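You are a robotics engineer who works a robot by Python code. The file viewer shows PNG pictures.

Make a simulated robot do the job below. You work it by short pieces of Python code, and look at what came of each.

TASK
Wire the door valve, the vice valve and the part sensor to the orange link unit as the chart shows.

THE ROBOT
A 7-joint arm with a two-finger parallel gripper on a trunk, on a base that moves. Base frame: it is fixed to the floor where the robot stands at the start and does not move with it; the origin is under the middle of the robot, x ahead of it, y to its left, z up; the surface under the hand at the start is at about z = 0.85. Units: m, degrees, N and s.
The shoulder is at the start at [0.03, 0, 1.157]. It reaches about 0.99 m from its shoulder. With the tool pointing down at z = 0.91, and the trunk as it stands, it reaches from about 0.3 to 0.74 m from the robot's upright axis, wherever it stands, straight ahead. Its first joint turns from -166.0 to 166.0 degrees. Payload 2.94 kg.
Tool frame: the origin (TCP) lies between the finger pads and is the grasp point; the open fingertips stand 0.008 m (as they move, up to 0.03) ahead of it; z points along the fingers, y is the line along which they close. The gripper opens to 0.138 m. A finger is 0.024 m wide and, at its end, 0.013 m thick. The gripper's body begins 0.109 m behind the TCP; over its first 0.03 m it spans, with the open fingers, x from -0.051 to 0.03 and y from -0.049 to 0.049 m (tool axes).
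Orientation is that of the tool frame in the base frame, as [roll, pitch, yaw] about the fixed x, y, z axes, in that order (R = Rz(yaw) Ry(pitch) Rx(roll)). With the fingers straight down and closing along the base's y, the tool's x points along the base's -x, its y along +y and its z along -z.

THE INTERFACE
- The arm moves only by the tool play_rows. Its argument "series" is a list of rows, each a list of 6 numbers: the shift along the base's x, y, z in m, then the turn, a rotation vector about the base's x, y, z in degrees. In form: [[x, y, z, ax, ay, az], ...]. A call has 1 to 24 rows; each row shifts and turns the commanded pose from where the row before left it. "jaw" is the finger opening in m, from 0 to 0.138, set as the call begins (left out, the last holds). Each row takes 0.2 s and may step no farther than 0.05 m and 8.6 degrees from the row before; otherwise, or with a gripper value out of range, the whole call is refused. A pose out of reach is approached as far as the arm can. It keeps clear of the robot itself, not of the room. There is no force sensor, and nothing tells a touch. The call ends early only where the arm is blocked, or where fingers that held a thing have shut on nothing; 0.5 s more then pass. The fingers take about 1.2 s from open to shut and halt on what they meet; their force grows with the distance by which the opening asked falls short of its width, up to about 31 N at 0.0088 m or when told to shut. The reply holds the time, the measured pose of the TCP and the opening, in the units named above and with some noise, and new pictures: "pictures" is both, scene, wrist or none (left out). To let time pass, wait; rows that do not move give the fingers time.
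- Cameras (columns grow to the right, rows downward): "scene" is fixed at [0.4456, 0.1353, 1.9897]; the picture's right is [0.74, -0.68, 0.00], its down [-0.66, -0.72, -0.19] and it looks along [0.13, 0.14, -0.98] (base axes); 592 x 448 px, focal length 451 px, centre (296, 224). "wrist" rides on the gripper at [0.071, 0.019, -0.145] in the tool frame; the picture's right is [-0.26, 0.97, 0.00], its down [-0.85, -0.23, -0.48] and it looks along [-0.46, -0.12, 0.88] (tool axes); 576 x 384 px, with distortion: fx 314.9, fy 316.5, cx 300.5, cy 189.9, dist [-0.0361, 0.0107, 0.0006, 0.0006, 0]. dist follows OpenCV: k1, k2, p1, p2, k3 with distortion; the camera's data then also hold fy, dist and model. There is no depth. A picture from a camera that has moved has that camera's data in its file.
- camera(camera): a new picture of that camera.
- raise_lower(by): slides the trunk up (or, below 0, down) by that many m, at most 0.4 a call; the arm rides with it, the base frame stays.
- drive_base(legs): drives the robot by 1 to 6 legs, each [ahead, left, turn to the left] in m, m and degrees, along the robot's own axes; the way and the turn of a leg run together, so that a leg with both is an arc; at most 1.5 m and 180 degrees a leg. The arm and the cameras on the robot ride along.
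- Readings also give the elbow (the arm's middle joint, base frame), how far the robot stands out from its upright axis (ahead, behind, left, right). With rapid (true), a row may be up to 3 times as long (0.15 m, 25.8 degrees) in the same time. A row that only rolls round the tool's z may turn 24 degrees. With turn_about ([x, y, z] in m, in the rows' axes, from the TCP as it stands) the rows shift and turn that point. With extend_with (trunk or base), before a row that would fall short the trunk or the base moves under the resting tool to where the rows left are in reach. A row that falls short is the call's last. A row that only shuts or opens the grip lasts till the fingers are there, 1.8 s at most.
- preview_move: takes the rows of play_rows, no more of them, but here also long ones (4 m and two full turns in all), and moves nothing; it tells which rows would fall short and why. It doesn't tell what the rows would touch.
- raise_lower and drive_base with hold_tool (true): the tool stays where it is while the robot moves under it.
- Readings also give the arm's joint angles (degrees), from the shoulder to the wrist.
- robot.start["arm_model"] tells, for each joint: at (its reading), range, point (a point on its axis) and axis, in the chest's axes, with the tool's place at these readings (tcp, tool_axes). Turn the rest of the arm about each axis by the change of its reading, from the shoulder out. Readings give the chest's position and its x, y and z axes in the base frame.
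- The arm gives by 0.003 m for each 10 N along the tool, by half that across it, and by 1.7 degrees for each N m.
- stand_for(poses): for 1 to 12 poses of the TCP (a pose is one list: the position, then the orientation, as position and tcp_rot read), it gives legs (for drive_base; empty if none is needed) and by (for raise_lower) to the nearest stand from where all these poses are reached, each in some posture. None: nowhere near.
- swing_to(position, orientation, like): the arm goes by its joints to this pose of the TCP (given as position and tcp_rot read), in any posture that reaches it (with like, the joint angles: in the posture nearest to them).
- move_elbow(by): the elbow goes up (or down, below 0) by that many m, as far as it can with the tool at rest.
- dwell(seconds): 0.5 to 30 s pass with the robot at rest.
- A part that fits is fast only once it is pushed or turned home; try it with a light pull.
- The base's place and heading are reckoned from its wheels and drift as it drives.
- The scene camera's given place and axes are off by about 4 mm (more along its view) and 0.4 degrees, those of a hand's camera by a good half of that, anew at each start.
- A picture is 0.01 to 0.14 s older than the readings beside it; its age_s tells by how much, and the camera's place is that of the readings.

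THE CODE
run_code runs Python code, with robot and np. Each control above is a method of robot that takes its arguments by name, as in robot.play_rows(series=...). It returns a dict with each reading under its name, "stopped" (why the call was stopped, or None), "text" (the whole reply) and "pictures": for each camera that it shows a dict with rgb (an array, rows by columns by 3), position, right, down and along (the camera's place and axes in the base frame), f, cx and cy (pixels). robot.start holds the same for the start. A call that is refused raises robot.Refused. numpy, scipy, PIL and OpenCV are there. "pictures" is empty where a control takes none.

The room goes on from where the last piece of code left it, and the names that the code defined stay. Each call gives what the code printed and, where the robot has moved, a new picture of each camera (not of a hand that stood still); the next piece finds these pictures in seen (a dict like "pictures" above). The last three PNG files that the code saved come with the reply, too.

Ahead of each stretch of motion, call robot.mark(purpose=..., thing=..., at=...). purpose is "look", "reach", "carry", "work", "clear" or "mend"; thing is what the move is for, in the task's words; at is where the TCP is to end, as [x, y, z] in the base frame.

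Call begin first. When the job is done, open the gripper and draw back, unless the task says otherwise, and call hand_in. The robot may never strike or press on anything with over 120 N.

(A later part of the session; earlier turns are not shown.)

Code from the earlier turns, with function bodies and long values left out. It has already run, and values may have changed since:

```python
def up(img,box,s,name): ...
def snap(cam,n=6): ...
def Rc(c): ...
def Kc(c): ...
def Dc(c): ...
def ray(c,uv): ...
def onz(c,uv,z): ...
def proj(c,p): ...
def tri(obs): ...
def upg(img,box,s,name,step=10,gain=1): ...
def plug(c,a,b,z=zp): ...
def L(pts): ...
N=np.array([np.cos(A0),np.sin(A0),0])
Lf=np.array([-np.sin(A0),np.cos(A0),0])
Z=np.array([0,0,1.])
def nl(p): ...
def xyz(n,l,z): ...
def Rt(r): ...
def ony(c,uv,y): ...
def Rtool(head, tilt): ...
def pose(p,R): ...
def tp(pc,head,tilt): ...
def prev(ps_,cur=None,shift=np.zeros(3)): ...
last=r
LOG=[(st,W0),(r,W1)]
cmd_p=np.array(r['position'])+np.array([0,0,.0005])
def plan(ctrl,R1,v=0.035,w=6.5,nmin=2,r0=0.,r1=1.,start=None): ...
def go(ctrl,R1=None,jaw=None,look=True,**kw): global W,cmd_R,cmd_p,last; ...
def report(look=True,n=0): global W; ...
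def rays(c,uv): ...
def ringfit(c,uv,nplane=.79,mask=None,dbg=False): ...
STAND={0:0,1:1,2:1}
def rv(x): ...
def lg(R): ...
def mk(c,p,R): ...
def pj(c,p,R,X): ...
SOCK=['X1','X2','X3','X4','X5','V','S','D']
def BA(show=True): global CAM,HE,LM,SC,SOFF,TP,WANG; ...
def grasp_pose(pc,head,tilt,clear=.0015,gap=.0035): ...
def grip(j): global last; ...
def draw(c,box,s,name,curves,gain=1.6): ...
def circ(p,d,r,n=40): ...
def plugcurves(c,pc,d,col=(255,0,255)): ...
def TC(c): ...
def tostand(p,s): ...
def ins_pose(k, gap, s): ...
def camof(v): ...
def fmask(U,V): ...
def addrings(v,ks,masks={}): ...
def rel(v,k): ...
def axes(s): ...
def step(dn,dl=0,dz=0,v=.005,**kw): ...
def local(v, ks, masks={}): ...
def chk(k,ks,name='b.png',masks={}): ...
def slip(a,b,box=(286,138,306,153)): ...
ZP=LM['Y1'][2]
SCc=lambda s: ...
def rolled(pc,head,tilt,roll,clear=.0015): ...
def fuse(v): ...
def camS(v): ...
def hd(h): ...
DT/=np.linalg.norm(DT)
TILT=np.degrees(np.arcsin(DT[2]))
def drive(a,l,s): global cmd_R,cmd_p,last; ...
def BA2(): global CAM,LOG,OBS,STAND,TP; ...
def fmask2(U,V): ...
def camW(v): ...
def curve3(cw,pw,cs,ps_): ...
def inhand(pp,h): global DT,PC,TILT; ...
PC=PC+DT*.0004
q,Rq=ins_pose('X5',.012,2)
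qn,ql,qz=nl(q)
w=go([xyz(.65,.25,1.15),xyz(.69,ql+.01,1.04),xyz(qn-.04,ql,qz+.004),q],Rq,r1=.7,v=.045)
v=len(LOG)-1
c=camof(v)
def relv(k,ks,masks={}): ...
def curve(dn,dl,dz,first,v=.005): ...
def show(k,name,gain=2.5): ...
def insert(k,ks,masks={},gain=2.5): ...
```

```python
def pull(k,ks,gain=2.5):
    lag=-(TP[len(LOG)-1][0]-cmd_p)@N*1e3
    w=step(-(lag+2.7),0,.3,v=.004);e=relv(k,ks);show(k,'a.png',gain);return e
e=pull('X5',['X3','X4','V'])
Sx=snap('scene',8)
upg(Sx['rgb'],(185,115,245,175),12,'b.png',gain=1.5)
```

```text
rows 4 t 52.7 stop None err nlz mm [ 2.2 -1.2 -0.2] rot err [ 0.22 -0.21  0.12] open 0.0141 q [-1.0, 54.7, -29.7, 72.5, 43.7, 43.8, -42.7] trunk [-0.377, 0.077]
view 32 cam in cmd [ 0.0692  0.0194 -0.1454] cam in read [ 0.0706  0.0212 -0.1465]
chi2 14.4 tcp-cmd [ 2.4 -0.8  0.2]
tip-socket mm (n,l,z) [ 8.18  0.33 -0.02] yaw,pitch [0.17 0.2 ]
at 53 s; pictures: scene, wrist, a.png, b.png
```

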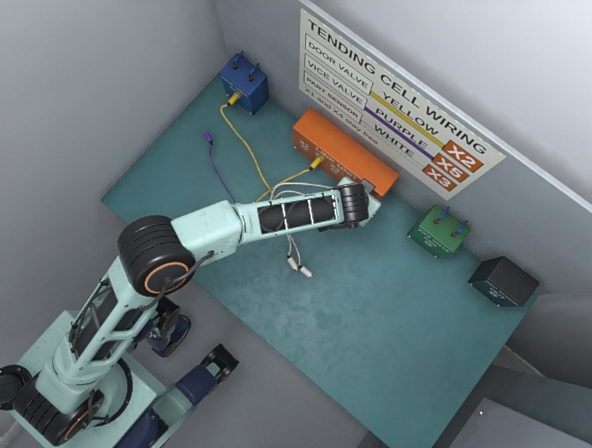

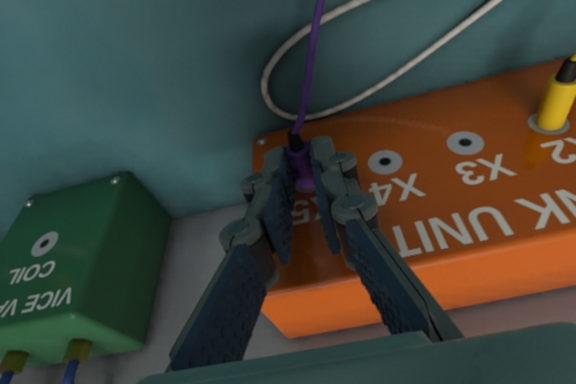

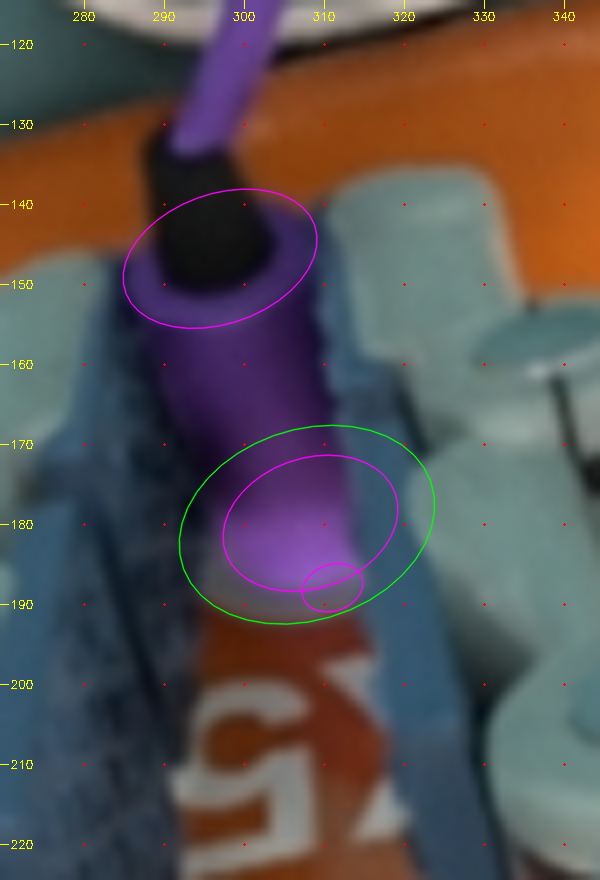

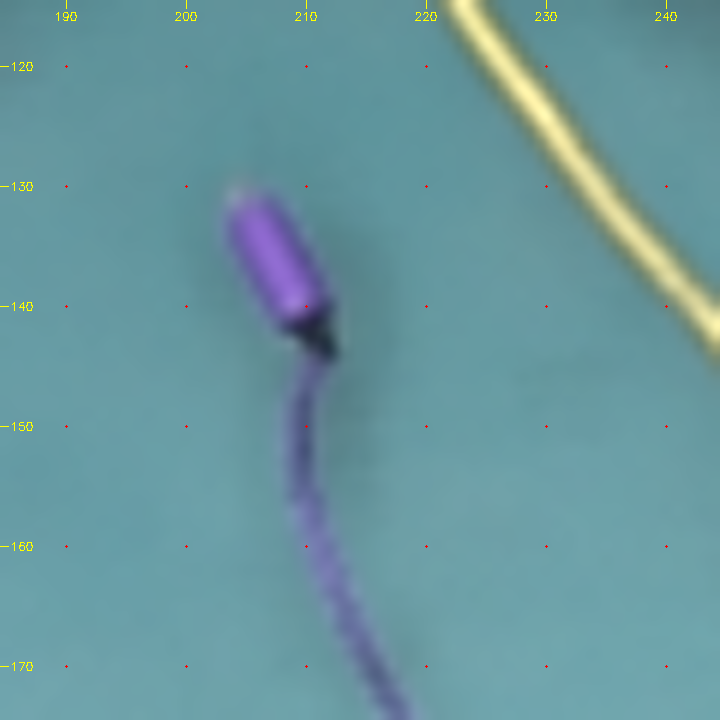

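```python
pw,l_,hp=plug(CAM['S'],(209.8,141),(204.9,131.7),ZP);print(nl(pw),l_,hp)
pp=tostand(pw,2);g,Rg=grasp_pose(pp,hp,21,clear=.001,gap=.004);gn,gl,gz=nl(g)
ctrl=[cmd_p+Z*.05-N*.015,xyz(.70,.3,1.0),xyz(gn,gl-.015,.98),g+Z*.025]
robot.mark(purpose='clear',thing='purple plug in link unit X5',at=ctrl[0].tolist())
w=grip(.028)
robot.mark(purpose='reach',thing='purple lead, second plug',at=g.tolist())
w=go(ctrl,Rg,r0=.08,r1=.85,v=.045,w=8);v=len(LOG)-1;STAND[v]=2
c=camS(v);draw(c,(250,90,350,200),9,'a.png',plugcurves(c,pp,hd(hp)),gain=2)
```

```text
[0.6701 0.542  0.8565] 0.0296 75.8
rows 0 t 53.2 stop None err nlz mm [ 0.2 -1.3  0.5] rot err [ 0.22 -0.21  0.12] open 0.0275 q [-1.0, 54.5, -29.6, 72.9, 43.8, 43.6, -42.9] trunk [-0.377, 0.077]
view 33 cam in cmd [ 0.0702  0.0182 -0.1473] cam in read [ 0.0699  0.0201 -0.1471]
rows 14 t 56.5 stop None err nlz mm [ 0.9 -1.4  0.1] rot err [-0.07  0.12  0.14] open 0.0275 q [-20.8, 47.2, -7.7, 86.6, 36.5, 38.9, -79.3] trunk [-0.377, 0.077]
view 34 cam in cmd [ 0.0724  0.0179 -0.1464] cam in read [ 0.0718  0.0197 -0.1458]
at 56 s; pictures: scene, wrist, a.png
```

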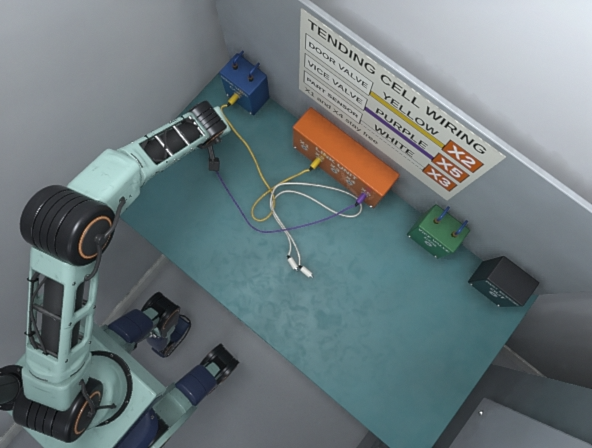

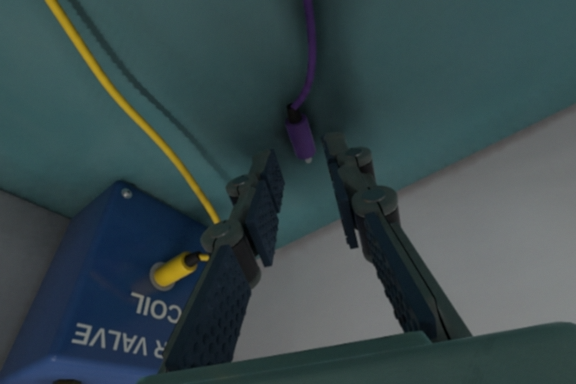

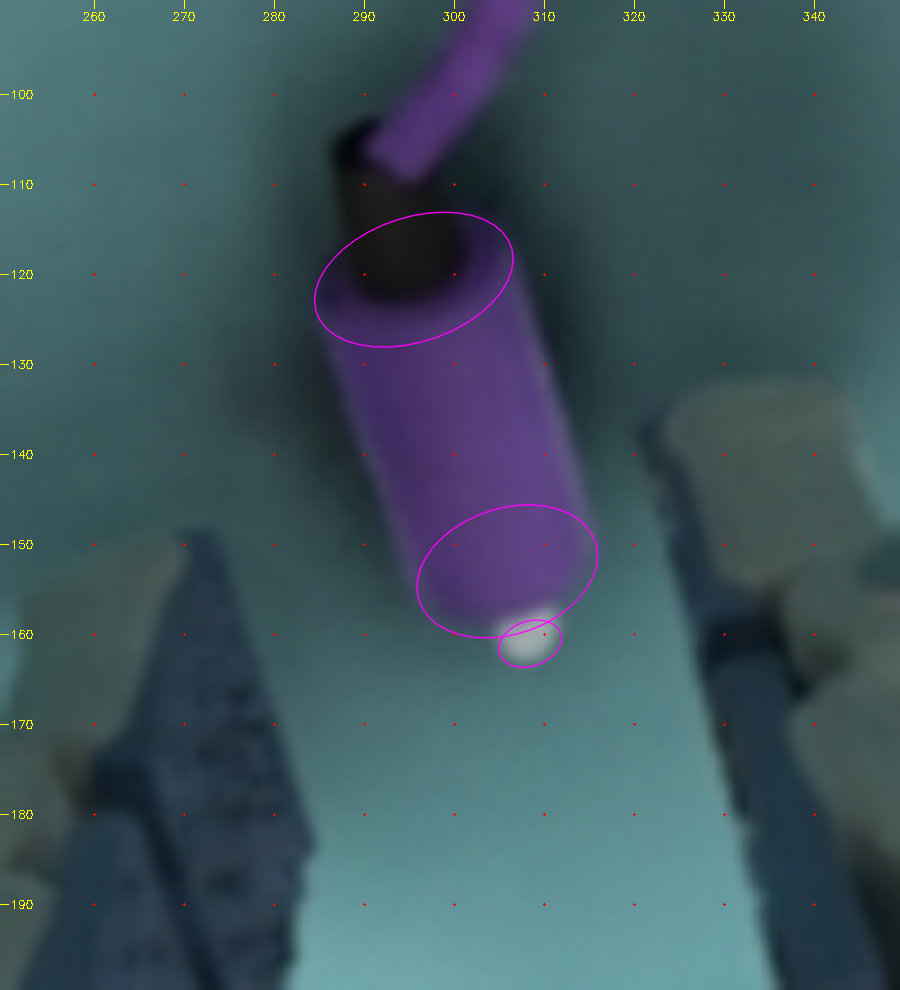

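```python
pp=pp-hd(hp)*.0007
g,Rg=grasp_pose(pp,hp,21,clear=.001,gap=.004);g=g-.8*(fuse(34)[0]-cmd_p)
w=go([g],Rg,v=.012);STAND[len(LOG)-1]=2
w=grip(0.0);inhand(pp,hp)
draw(w,(270,115,345,215),9,'a.png',plugcurves(TC(w),PC,DT),gain=2.5)
assert .012<last['opening']<.016
robot.mark(purpose='carry',thing='purple plug to the vice valve',at=ins_pose('V',.012,2)[0].tolist())
w=go([cmd_p+Z*.05-N*.008,xyz(.66,.45,1.13),xyz(.66,.24,1.19)],Rtool(WANG,TILT),r0=.15,v=.045,w=8);STAND[len(LOG)-1]=2
w=drive(0,-.27,3)
```

```text
rows 4 t 57.5 stop None err nlz mm [ 0.8 -1.8 -0.2] rot err [-0.17  0.14  0.04] open 0.0275 q [-20.0, 49.6, -6.3, 86.7, 37.3, 36.4, -80.6] trunk [-0.377, 0.077]
view 35 cam in cmd [ 0.0716  0.0179 -0.1454] cam in read [ 0.0708  0.0196 -0.1449]
rows 0 t 58.3 stop None err nlz mm [ 0.7 -1.8 -0.2] rot err [-0.17  0.14  0.04] open 0.0142 q [-20.0, 49.6, -6.3, 86.7, 37.3, 36.4, -80.6] trunk [-0.377, 0.077]
view 36 cam in cmd [ 0.0716  0.018  -0.1454] cam in read [ 0.0708  0.0196 -0.1449]
raw [-0.0019  0.0004  0.0279]
[-0.0018822   0.          0.02790264] 20.920392402630615
rows 13 t 61.4 stop None err nlz mm [ 1.6 -1.3  0.5] rot err [0.12 0.44 0.03] open 0.0142 q [-25.9, 20.1, -41.9, 87.1, 21.0, 58.5, -20.4] trunk [-0.377, 0.077]
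view 37 cam in cmd [ 0.0695  0.0173 -0.1458] cam in read [ 0.0722  0.0191 -0.1453]
None [0.0525, 0.0312, 7.4] [ 0.6594 -0.0326  1.1908] [-0.07481896  0.03081262 -0.12703348]
at 65 s; pictures: scene, wrist, a.png
```

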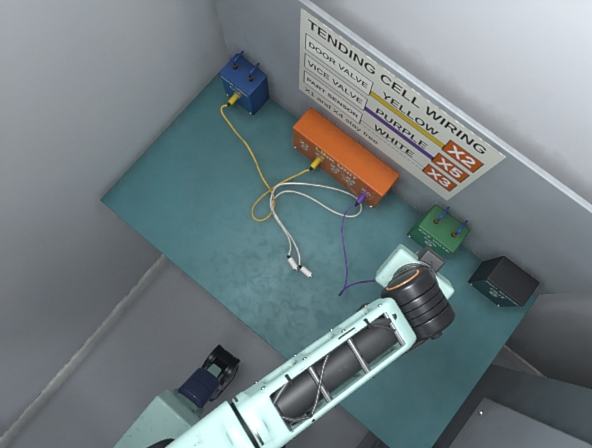

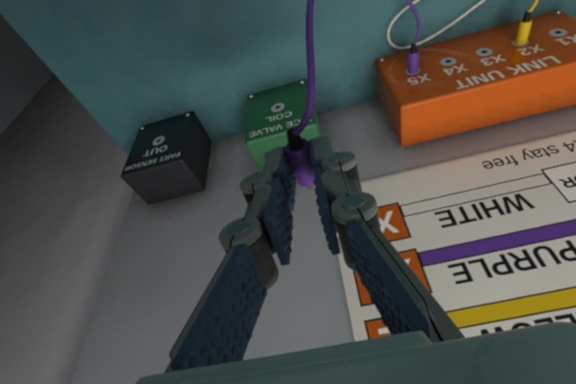

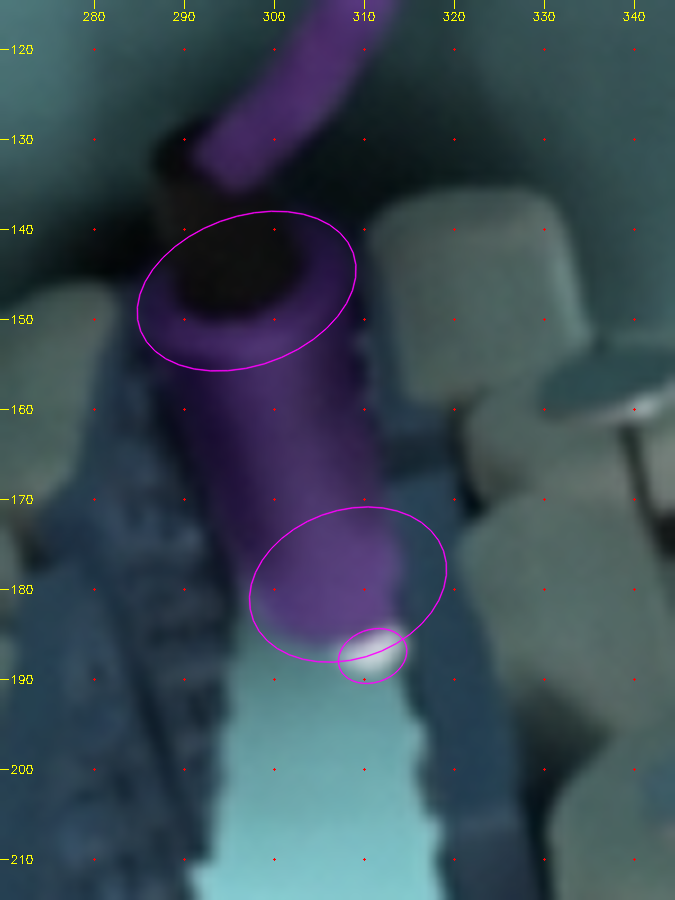

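```python
PC=PC-DT*.0008
addrings(38,['X3','X4','V','S','X1']);BA2()
q,Rq=ins_pose('V',.010,3);q=q-.6*(TP[38][0]-cmd_p)*[1,1,0];qn,ql,qz=nl(q)
w=go([xyz(.67,ql-.05,1.05),xyz(qn-.045,ql,qz+.004),q],Rq,v=.045);v=len(LOG)-1;STAND[v]=3
addrings(v,['S','V'],{'V':fmask});BA2();rel(v,'V');show('V','a.png')
```

```text
[483.7  51.5] [483.65  51.47] [-0.02  0.03  2.99 10.05  0.9 ] 3.5
[447.7  61. ] [447.75  60.99] [-1.000e-02  3.000e-02  3.110e+00  1.013e+01  8.900e-01] 3.4
[277.3 106.9] [277.3  106.89] [1.000e-02 1.000e-02 3.120e+00 1.036e+01 7.800e-01] 2.4
[158.1 140.3] [158.11 140.21] [-0.08 -0.18  3.04 10.41  0.79] 2.8
[557.5  32. ] [557.55  32.02] [-0.04  0.07  3.13 10.03  0.9 ] 3.8
views [0, 1, 2, 3, 5, 6, 7, 16, 17, 18, 27, 28, 38]
he [ 0.41 -0.96  2.98 -0.2   0.12 -0.12] hn [-0.2  -0.18 -0.04 -0.04 -0.01  0.03] sc [ 2.43  0.64 -3.14 -0.01  0.16 -0.28] 
stands [[1.49, 0.26, -0.05], [-0.0, -0.0, -0.0], [-0.23, -0.51, 0.05], [-0.59, 0.74, 0.09]] pl [ 0.24  4.94 -3.4  -4.76 -4.96] fz [[-0.76, -0.05], [0.38, 0.07]] [-0.29]
big [] fin [[-0.3, -0.2], [-0.2, -0.1], [-0.3, 0.1], [-0.3, -0.1], [-0.0, -0.3], [0.3, -0.2], [-0.1, 0.4]]
chi2 112.4 dof 218 sd he [0.42 0.27 0.87 0.07 0.07 0.05] sd pl [0.09 0.38 0.83 1.08 1.02] sd fz [[1.15, 0.33], [1.42, 0.23]]
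D [0.7928 0.5382 0.9086]; S [ 0.7962 -0.262   0.9085]; V [ 0.7955 -0.0719  0.9084]; X1 [0.7936 0.3143 0.9086]; X2 [0.7938 0.2661 0.9086]; X3 [0.794  0.2182 0.9086]; X4 [0.7942 0.1701 0.9086]; X5 [0.7944 0.1222 0.9086]; Y1 [0.7652 0.0494 0.8562]; Y2 [0.8007 0.0321 0.8562]; 
rows 10 t 67.1 stop None err nlz mm [-0.8 -1.7 -0.1] rot err [ 0.22  0.46 -0.05] open 0.0142 q [-8.3, 49.7, -27.5, 82.0, 41.0, 37.1, -37.4] trunk [-0.377, 0.077]
view 39 cam in cmd [ 0.0703  0.0181 -0.1458] cam in read [ 0.0707  0.0202 -0.145 ]
[ 69.  254.5] [ 68.99 254.48] [ 0.    0.    3.24 10.36  0.81] 4.5
[315.5 196.4] [315.53 196.38] [ 1.000e-02 -0.000e+00  3.460e+00  1.061e+01  8.700e-01] 3.3
views [0, 1, 2, 3, 5, 6, 7, 16, 17, 18, 27, 28, 38, 39]
he [ 0.22 -1.03  2.86 -0.14  0.12 -0.11] hn [-0.19 -0.11 -0.02 -0.04 -0.01  0.03] sc [ 2.64  0.37 -3.46 -0.    0.14 -0.28] 
stands [[1.83, 0.07, -0.04], [-0.0, 0.0, -0.0], [-0.13, -0.61, 0.06], [0.47, -0.2, 0.14]] pl [ 0.23  4.94 -3.42 -4.76 -5.01] fz [[-0.9, -0.09], [0.24, 0.06]] [-0.3]
big [] fin [[-0.3, -0.3], [-0.2, -0.1], [-0.3, 0.1], [-0.3, -0.1], [0.0, -0.3], [0.3, -0.2], [-0.1, 0.5]]
chi2 119.5 dof 228 sd he [0.4  0.26 0.86 0.07 0.07 0.05] sd pl [0.09 0.38 0.83 1.08 1.02] sd fz [[1.15, 0.33], [1.42, 0.23]]
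D [0.7929 0.5381 0.9086]; S [ 0.7961 -0.2619  0.9084]; V [ 0.7955 -0.0719  0.9084]; X1 [0.7937 0.3142 0.9086]; X2 [0.7938 0.2661 0.9086]; X3 [0.794  0.2181 0.9086]; X4 [0.7943 0.1701 0.9086]; X5 [0.7944 0.1221 0.9086]; Y1 [0.7653 0.0494 0.8562]; Y2 [0.8007 0.0321 0.8562]; 
tip-socket mm (n,l,z) [-10.31  -0.94  -0.26] yaw,pitch [-0.01 -0.4 ]
at 67 s; pictures: scene, wrist, a.png
```

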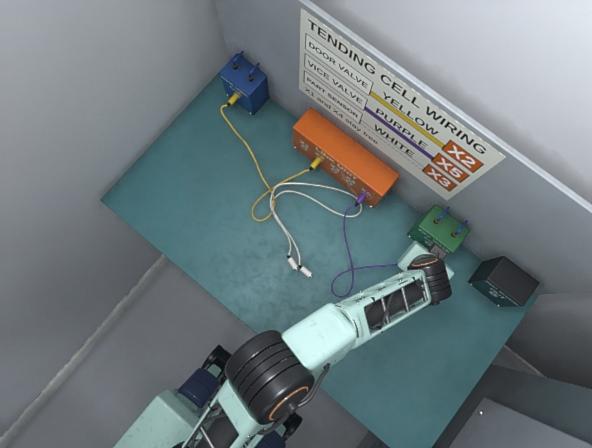

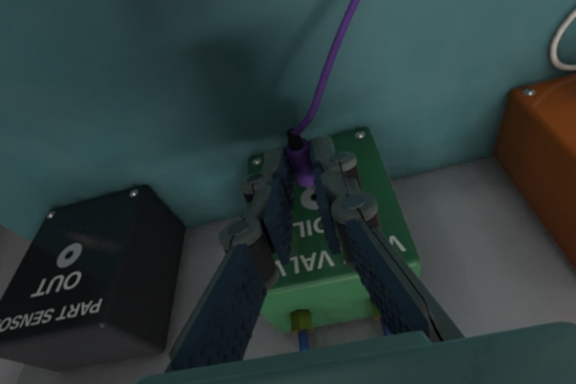

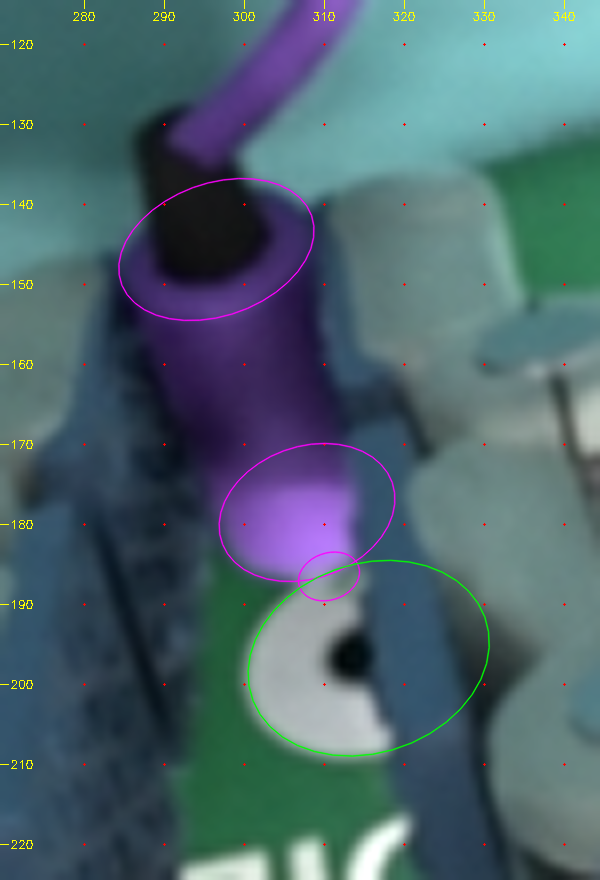

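```python
def insert(k,ks,masks={},gain=2.5):
    wref=LOG[-1][1];e=relv(k,ks,masks);k2=[x for x in ks if x!=k]
    if np.hypot(e[1],e[2])>1.5:
        curve(-e[0]-3,-e[1],-e[2]-.2,3);e=relv(k,k2)
        if np.hypot(e[1],e[2])>1.2: show(k,'a.png',gain);print('off axis');return
    s=STAND[len(LOG)-1];n_,l_=axes(s);o=cmd_p+(-e[1]*l_+(-e[2]-.3)*Z)*1e-3
    w=go([o+n_*.001,o+n_*max(-e[0]*.6,2)*1e-3,o+n_*(6-e[0])*1e-3],v=.004);STAND[len(LOG)-1]=s
    e=relv(k,k2);show(k,'a.png',gain);print('slip',slip(wref,w))
    if e[0]<1.2 or np.hypot(e[1],e[2])>1.6: print('check entry');return
    w=step(8.5,0,-.3,v=.003);e=relv(k,k2);show(k,'b.png',gain);print('slip',slip(wref,w));return e
robot.mark(purpose='work',thing='purple plug into the vice valve',at=ins_pose('V',-.008,3)[0].tolist())
e=insert('V',['S','V'],{'V':fmask})
```

```text
chi2 3.9 tcp-cmd [-0.3 -1.3 -0.1]
tip-socket mm (n,l,z) [-10.22  -0.99  -0.31] yaw,pitch [-0.02 -0.37]
rows 7 t 68.8 stop None err nlz mm [-3.3 -2.2  0.9] rot err [ 0.18  0.75 -0.05] open 0.0142 q [-8.1, 51.9, -28.0, 77.8, 40.3, 39.4, -35.3] trunk [-0.377, 0.077]
view 40 cam in cmd [ 0.0718  0.0182 -0.149 ] cam in read [ 0.0709  0.0209 -0.1461]
chi2 8.2 tcp-cmd [-3.6 -1.4  0.7]
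tip-socket mm (n,l,z) [ 2.62 -0.11  0.35] yaw,pitch [-0.12 -0.71]
slip [-0.09 -0.15]
rows 6 t 70.1 stop None err nlz mm [-7.6 -1.8  1.1] rot err [ 0.03  1.14 -0.09] open 0.0142 q [-7.9, 53.1, -28.2, 75.4, 39.8, 40.9, -34.2] trunk [-0.377, 0.077]
view 41 cam in cmd [ 0.0734  0.0161 -0.1503] cam in read [ 0.0696  0.018  -0.1452]
chi2 13.8 tcp-cmd [-6.6 -1.9  0.9]
tip-socket mm (n,l,z) [ 7.91 -0.51  0.1 ] yaw,pitch [ 0.05 -0.98]
slip [-0.09 -0.24]
at 70 s; pictures: scene, wrist, a.png, b.png
```

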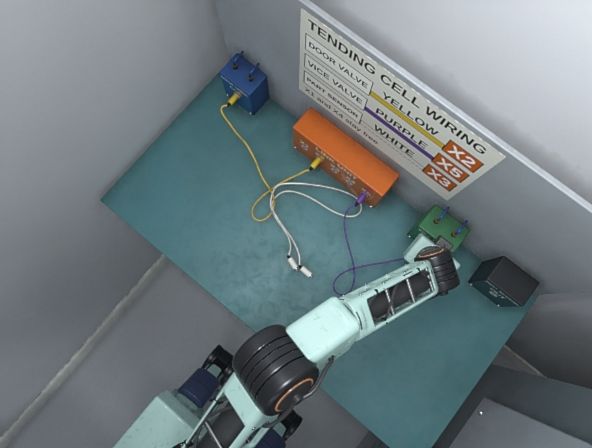

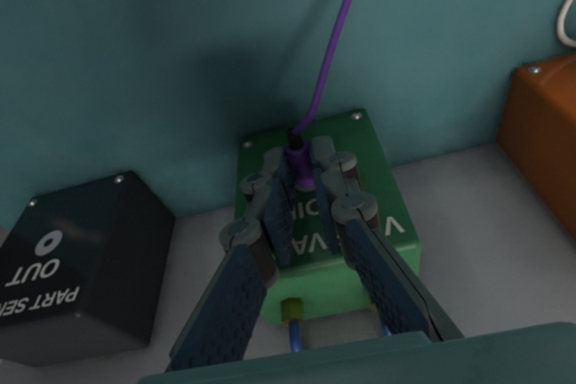

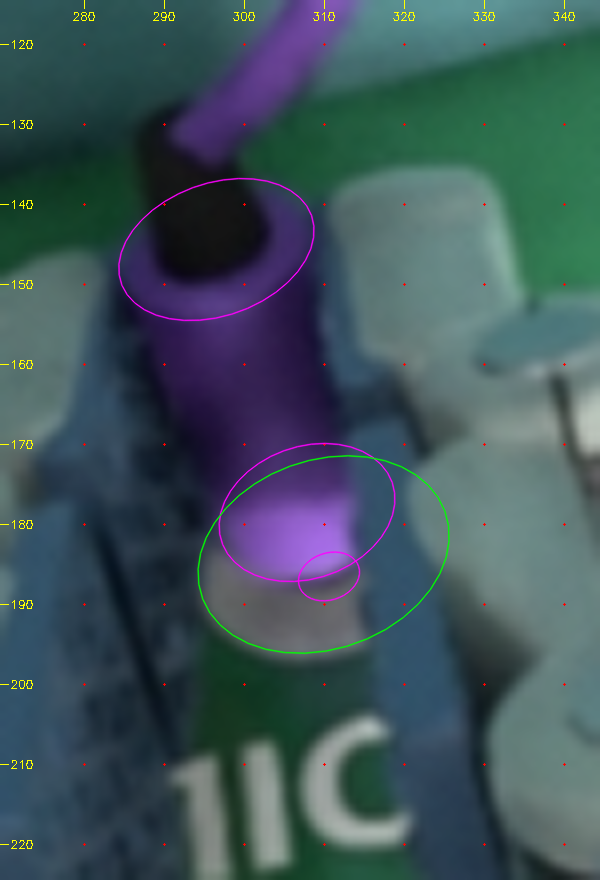

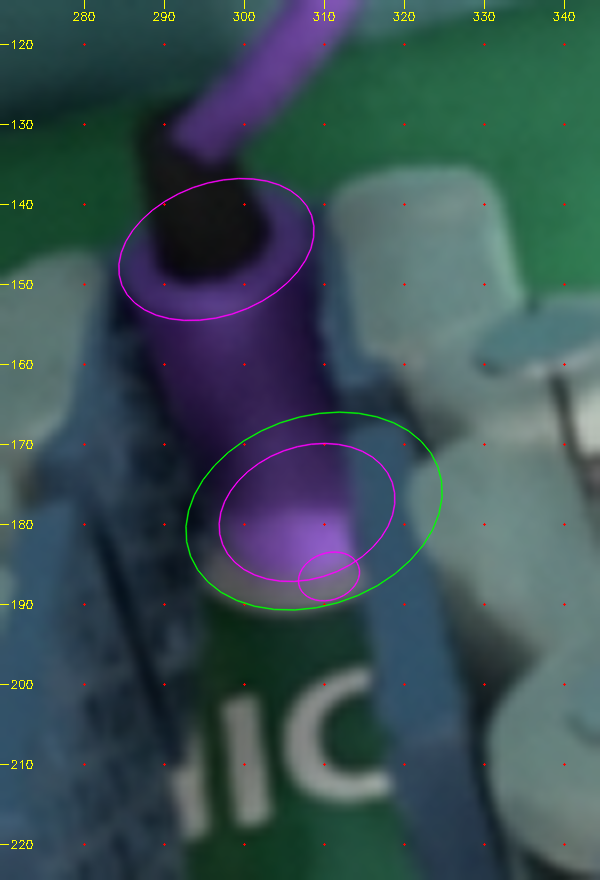

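```python
e=pull('V',['S'])
Sx=snap('scene',12)
upg(Sx['rgb'],(240,150,380,305),8,'b.png',gain=1.0)
upg(LOG[37][1]['rgb'],(0,0,576,200),2,'c.png',step=50,gain=1.3)
```

```text
rows 4 t 71.2 stop None err nlz mm [ 2.5 -3.   0.7] rot err [ 0.21 -0.15 -0.18] open 0.0142 q [-7.9, 51.8, -27.5, 78.0, 40.5, 38.2, -35.5] trunk [-0.377, 0.077]
view 42 cam in cmd [ 0.0689  0.0186 -0.145 ] cam in read [ 0.0711  0.0216 -0.1455]
chi2 15.2 tcp-cmd [ 2.3 -1.6  0.1]
tip-socket mm (n,l,z) [ 8.03 -0.41  0.21] yaw,pitch [-0.15  0.17]
at 71 s; pictures: scene, wrist, a.png, b.png, c.png
```

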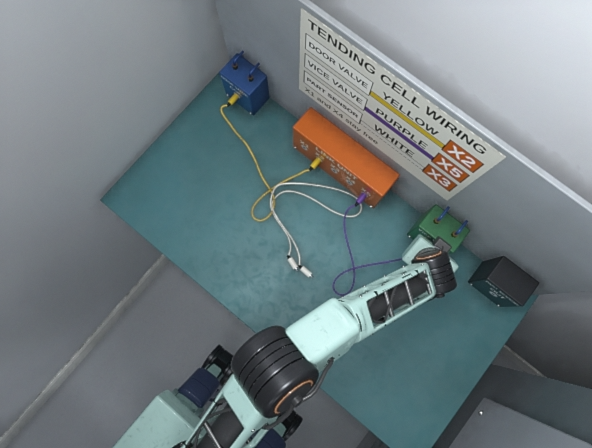

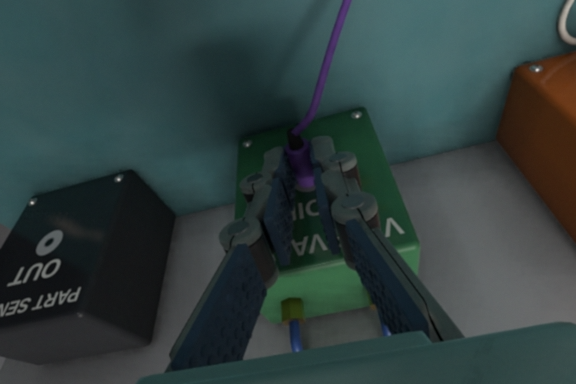

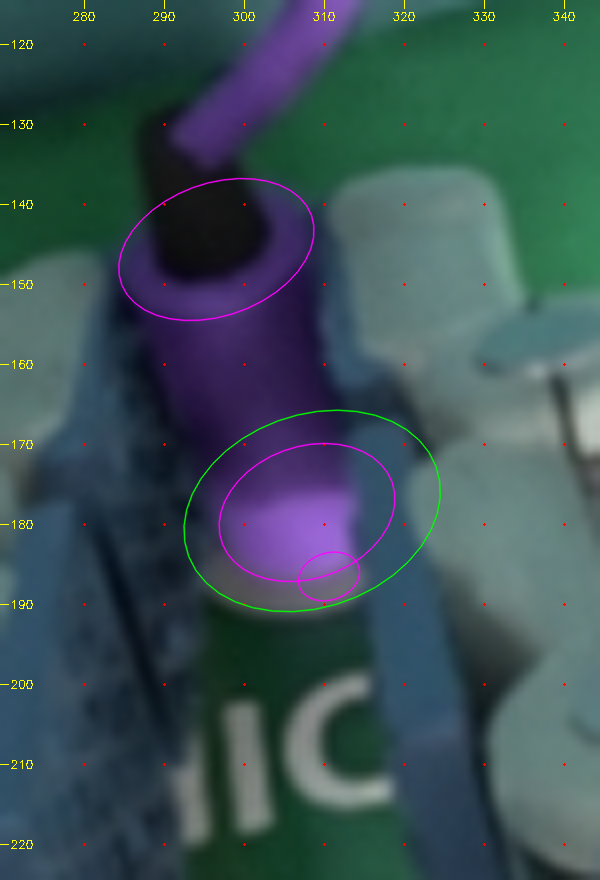

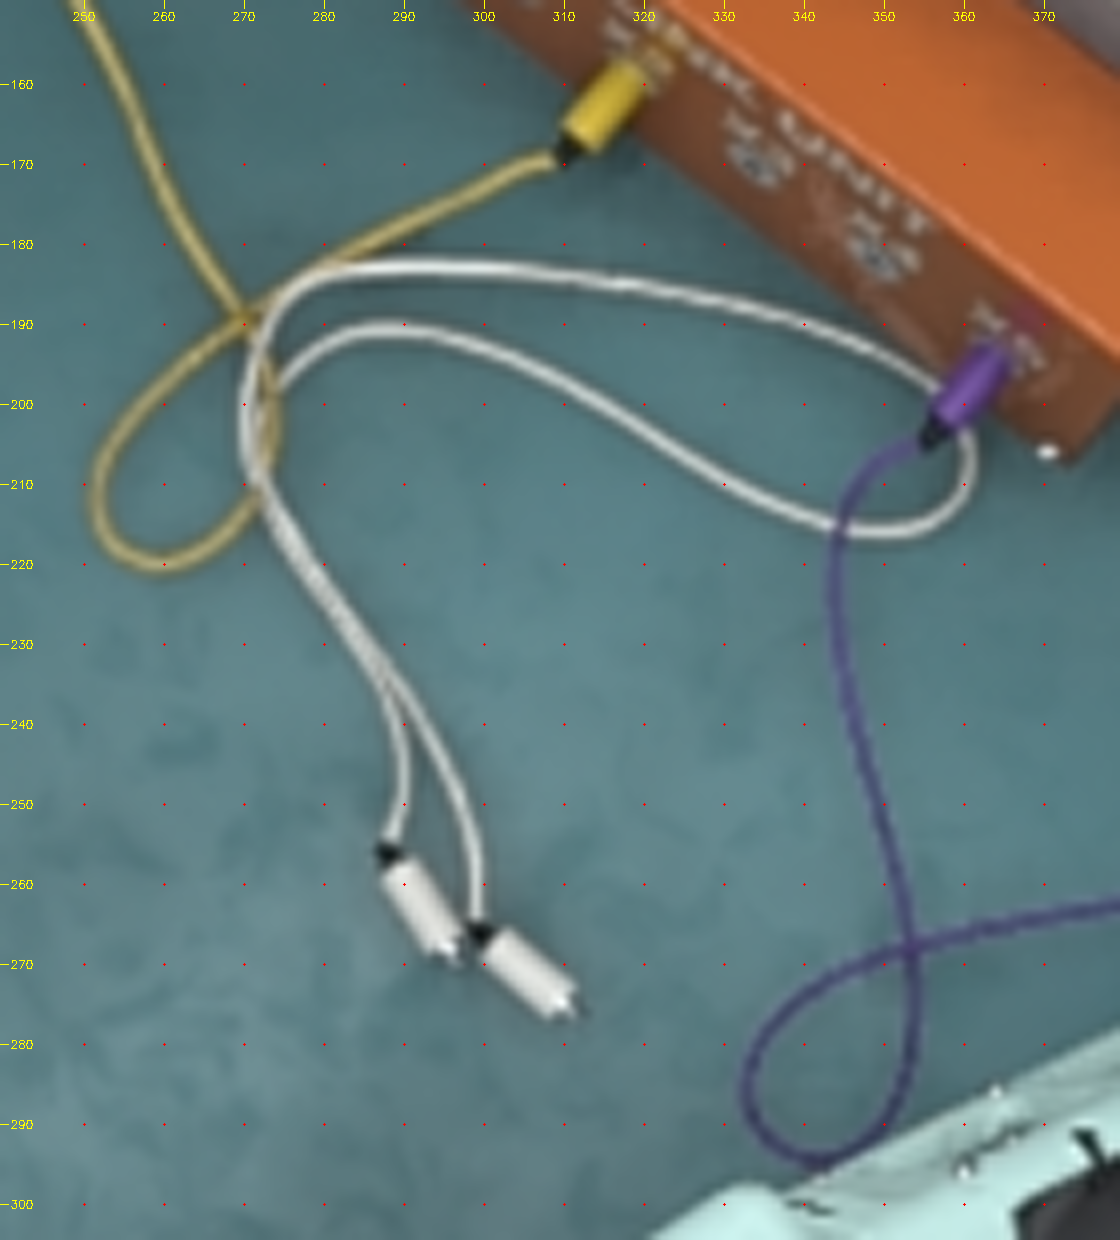

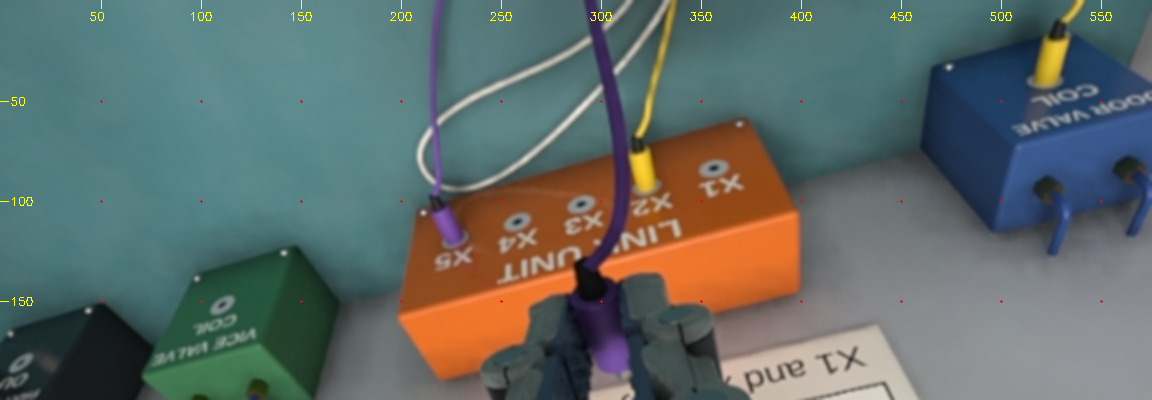

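```python
pw,l_,hp=plug(CAM['S'],(301.2,267.6),(310.2,274.7),ZP);print(nl(pw),l_,hp)
pp=tostand(pw,3);g,Rg=grasp_pose(pp,hp,18,clear=.001,gap=.004);gn,gl,gz=nl(g)
ctrl=[cmd_p+Z*.05-N*.015,xyz(gn+.02,gl,.99),g+Z*.03]
robot.mark(purpose='clear',thing='purple plug in the vice valve',at=ctrl[0].tolist())
w=grip(.028)
robot.mark(purpose='reach',thing='white lead, first plug',at=g.tolist())
w=go(ctrl,Rg,r0=.1,r1=.95,v=.045,w=8);v=len(LOG)-1;STAND[v]=3
c=camS(v);draw(c,(240,60,360,190),8,'a.png',plugcurves(c,pp,hd(hp)),gain=1.2)
```

```text
[0.5599 0.1149 0.8565] 0.0286 -80.7
rows 0 t 71.8 stop None err nlz mm [-0.8 -2.1  0.3] rot err [ 0.13  0.44 -0.18] open 0.028 q [-8.0, 51.9, -27.8, 77.7, 40.1, 39.0, -35.1] trunk [-0.377, 0.077]
view 43 cam in cmd [ 0.0699  0.017  -0.1463] cam in read [ 0.0703  0.0191 -0.1452]
rows 16 t 75.5 stop None err nlz mm [-0.1 -2.4  0.9] rot err [ 0.43 -0.12  0.06] open 0.028 q [-65.4, 61.4, -65.0, 100.7, 44.2, 57.0, 75.4] trunk [-0.377, 0.077]
view 44 cam in cmd [ 0.0687  0.0196 -0.1464] cam in read [ 0.0723  0.0203 -0.1457]
at 75 s; pictures: scene, wrist, a.png
```

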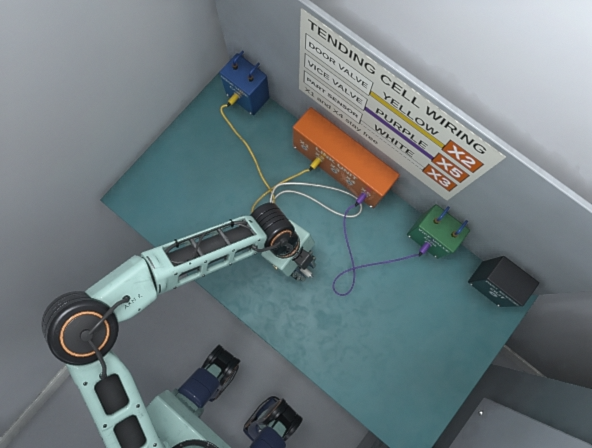

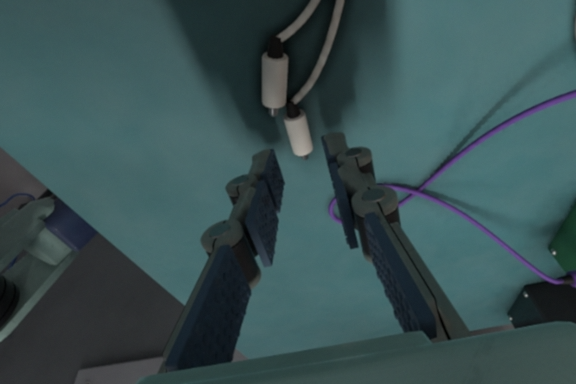

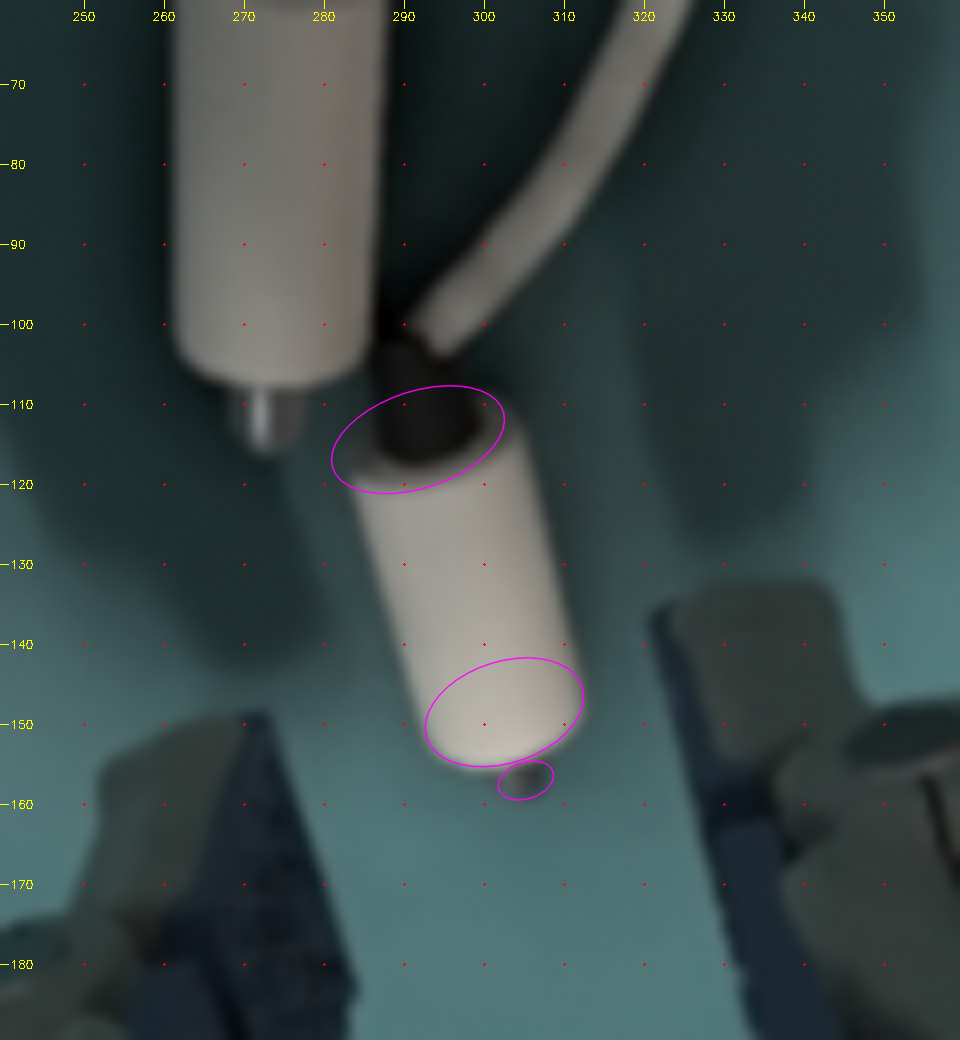

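```python
pp,l_,hp2=plug(camS(44),(293.6,114.3),(302.6,148.8),ZP);print(pp,l_,hp2)
tipb=onz(camS(44),(273,116),ZP)-pp;print(tipb@hd(hp),tipb@hd(hp+90))
g,Rg=grasp_pose(pp,hp-1,18,clear=.001,gap=.003);g=g-.85*(fuse(44)[0]-cmd_p)
w=go([g],Rg,v=.012);STAND[len(LOG)-1]=3
c=camS(len(LOG)-1);draw(c,(250,105,350,205),8,'a.png',plugcurves(c,pp,hd(hp2)),gain=1.5)
w=grip(0.0);inhand(pp,hp2)
draw(w,(250,105,350,205),8,'b.png',plugcurves(TC(w),PC,DT),gain=1.5)
```

```text
[0.5387 0.1913 0.8565] 0.028 -83.1
-0.016635858872443645 -0.012040214036760422
rows 4 t 76.6 stop None err nlz mm [-1.2 -2.   0.4] rot err [ 0.4   0.06 -0.1 ] open 0.0273 q [-63.7, 64.1, -62.2, 99.9, 46.1, 55.0, 76.5] trunk [-0.377, 0.077]
view 45 cam in cmd [ 0.0692  0.02   -0.145 ] cam in read [ 0.0723  0.021  -0.1447]
rows 0 t 77.4 stop None err nlz mm [-1.3 -2.1  0.3] rot err [ 0.4   0.06 -0.1 ] open 0.0142 q [-63.7, 64.1, -62.2, 100.0, 46.1, 55.0, 76.5] trunk [-0.377, 0.077]
view 46 cam in cmd [ 0.0691  0.0199 -0.1449] cam in read [ 0.0723  0.021  -0.1448]
raw [-0.0014  0.0007  0.0266]
[-0.00143755  0.          0.02661147] 17.56672070748989
at 77 s; pictures: scene, wrist, a.png, b.png
```

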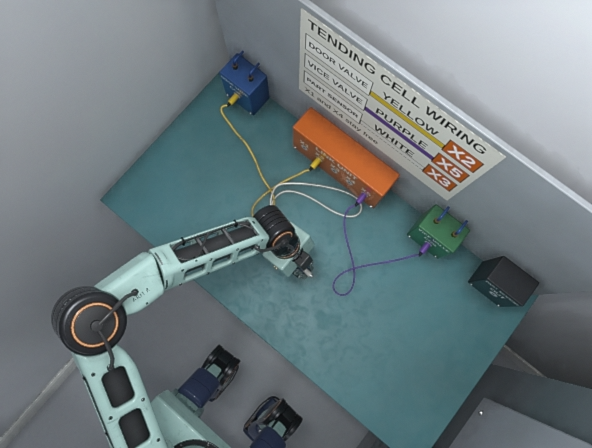

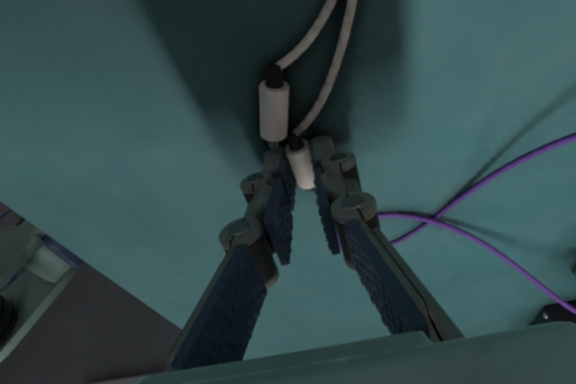

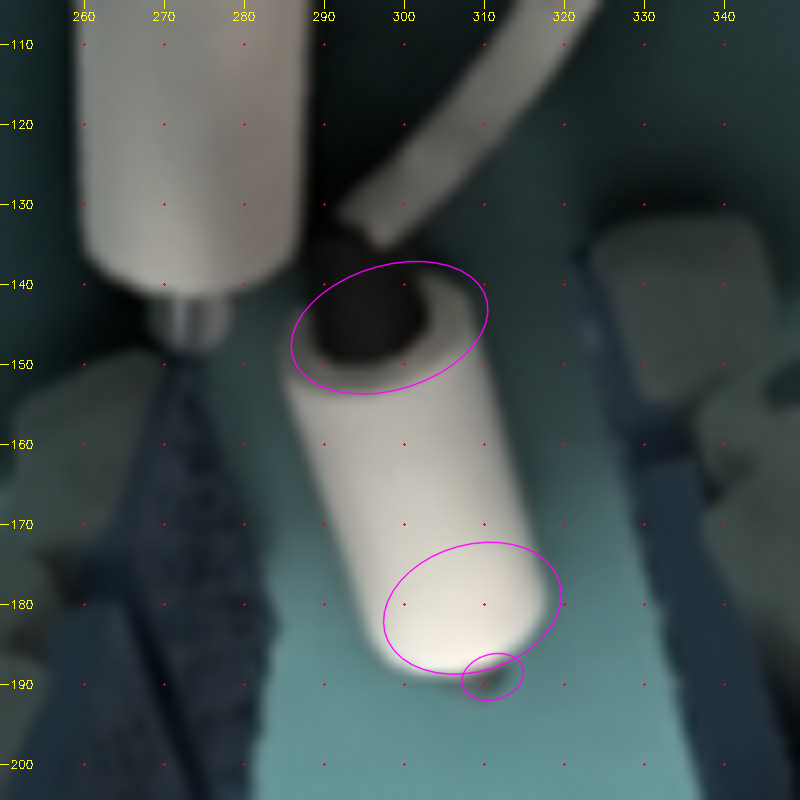

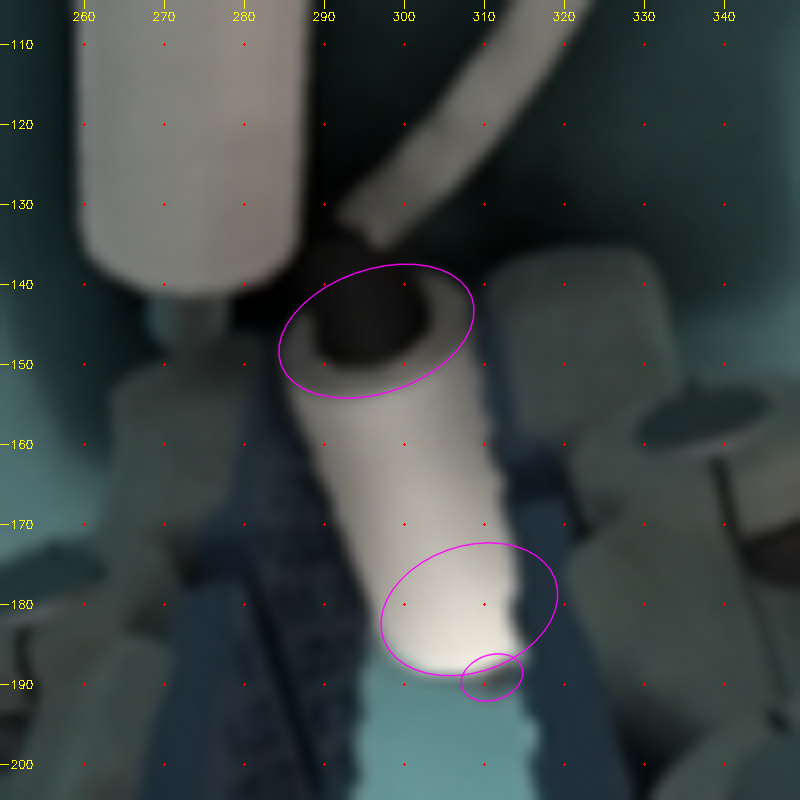

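```python
q,Rq=ins_pose('X3',.011,3);q=q+Lf*.0012;qn,ql,qz=nl(q)
robot.mark(purpose='carry',thing='white plug to link unit X3',at=q.tolist())
w=go([cmd_p+Z*.06,xyz(.62,.17,.965),xyz(qn-.04,ql,qz+.002),q],Rq,r0=.08,r1=.85,v=.04,w=8);v=len(LOG)-1;STAND[v]=3
c=camof(v);draw(c,(150,100,480,280),4,'a.png',plugcurves(TC(c),PC,DT)+[(proj(c,circ(LM[k],N,.0102)),(0,255,0)) for k in SOCK[:5]],gain=1.5)
```

```text
rows 17 t 81.1 stop None err nlz mm [-1.6 -2.3 -0.9] rot err [0.35 0.22 0.22] open 0.0142 q [-39.0, 57.0, -36.9, 71.3, 35.7, 45.1, -2.3] trunk [-0.377, 0.077]
view 47 cam in cmd [ 0.07    0.0169 -0.1449] cam in read [ 0.0686  0.0204 -0.1449]
at 81 s; pictures: scene, wrist, a.png
```

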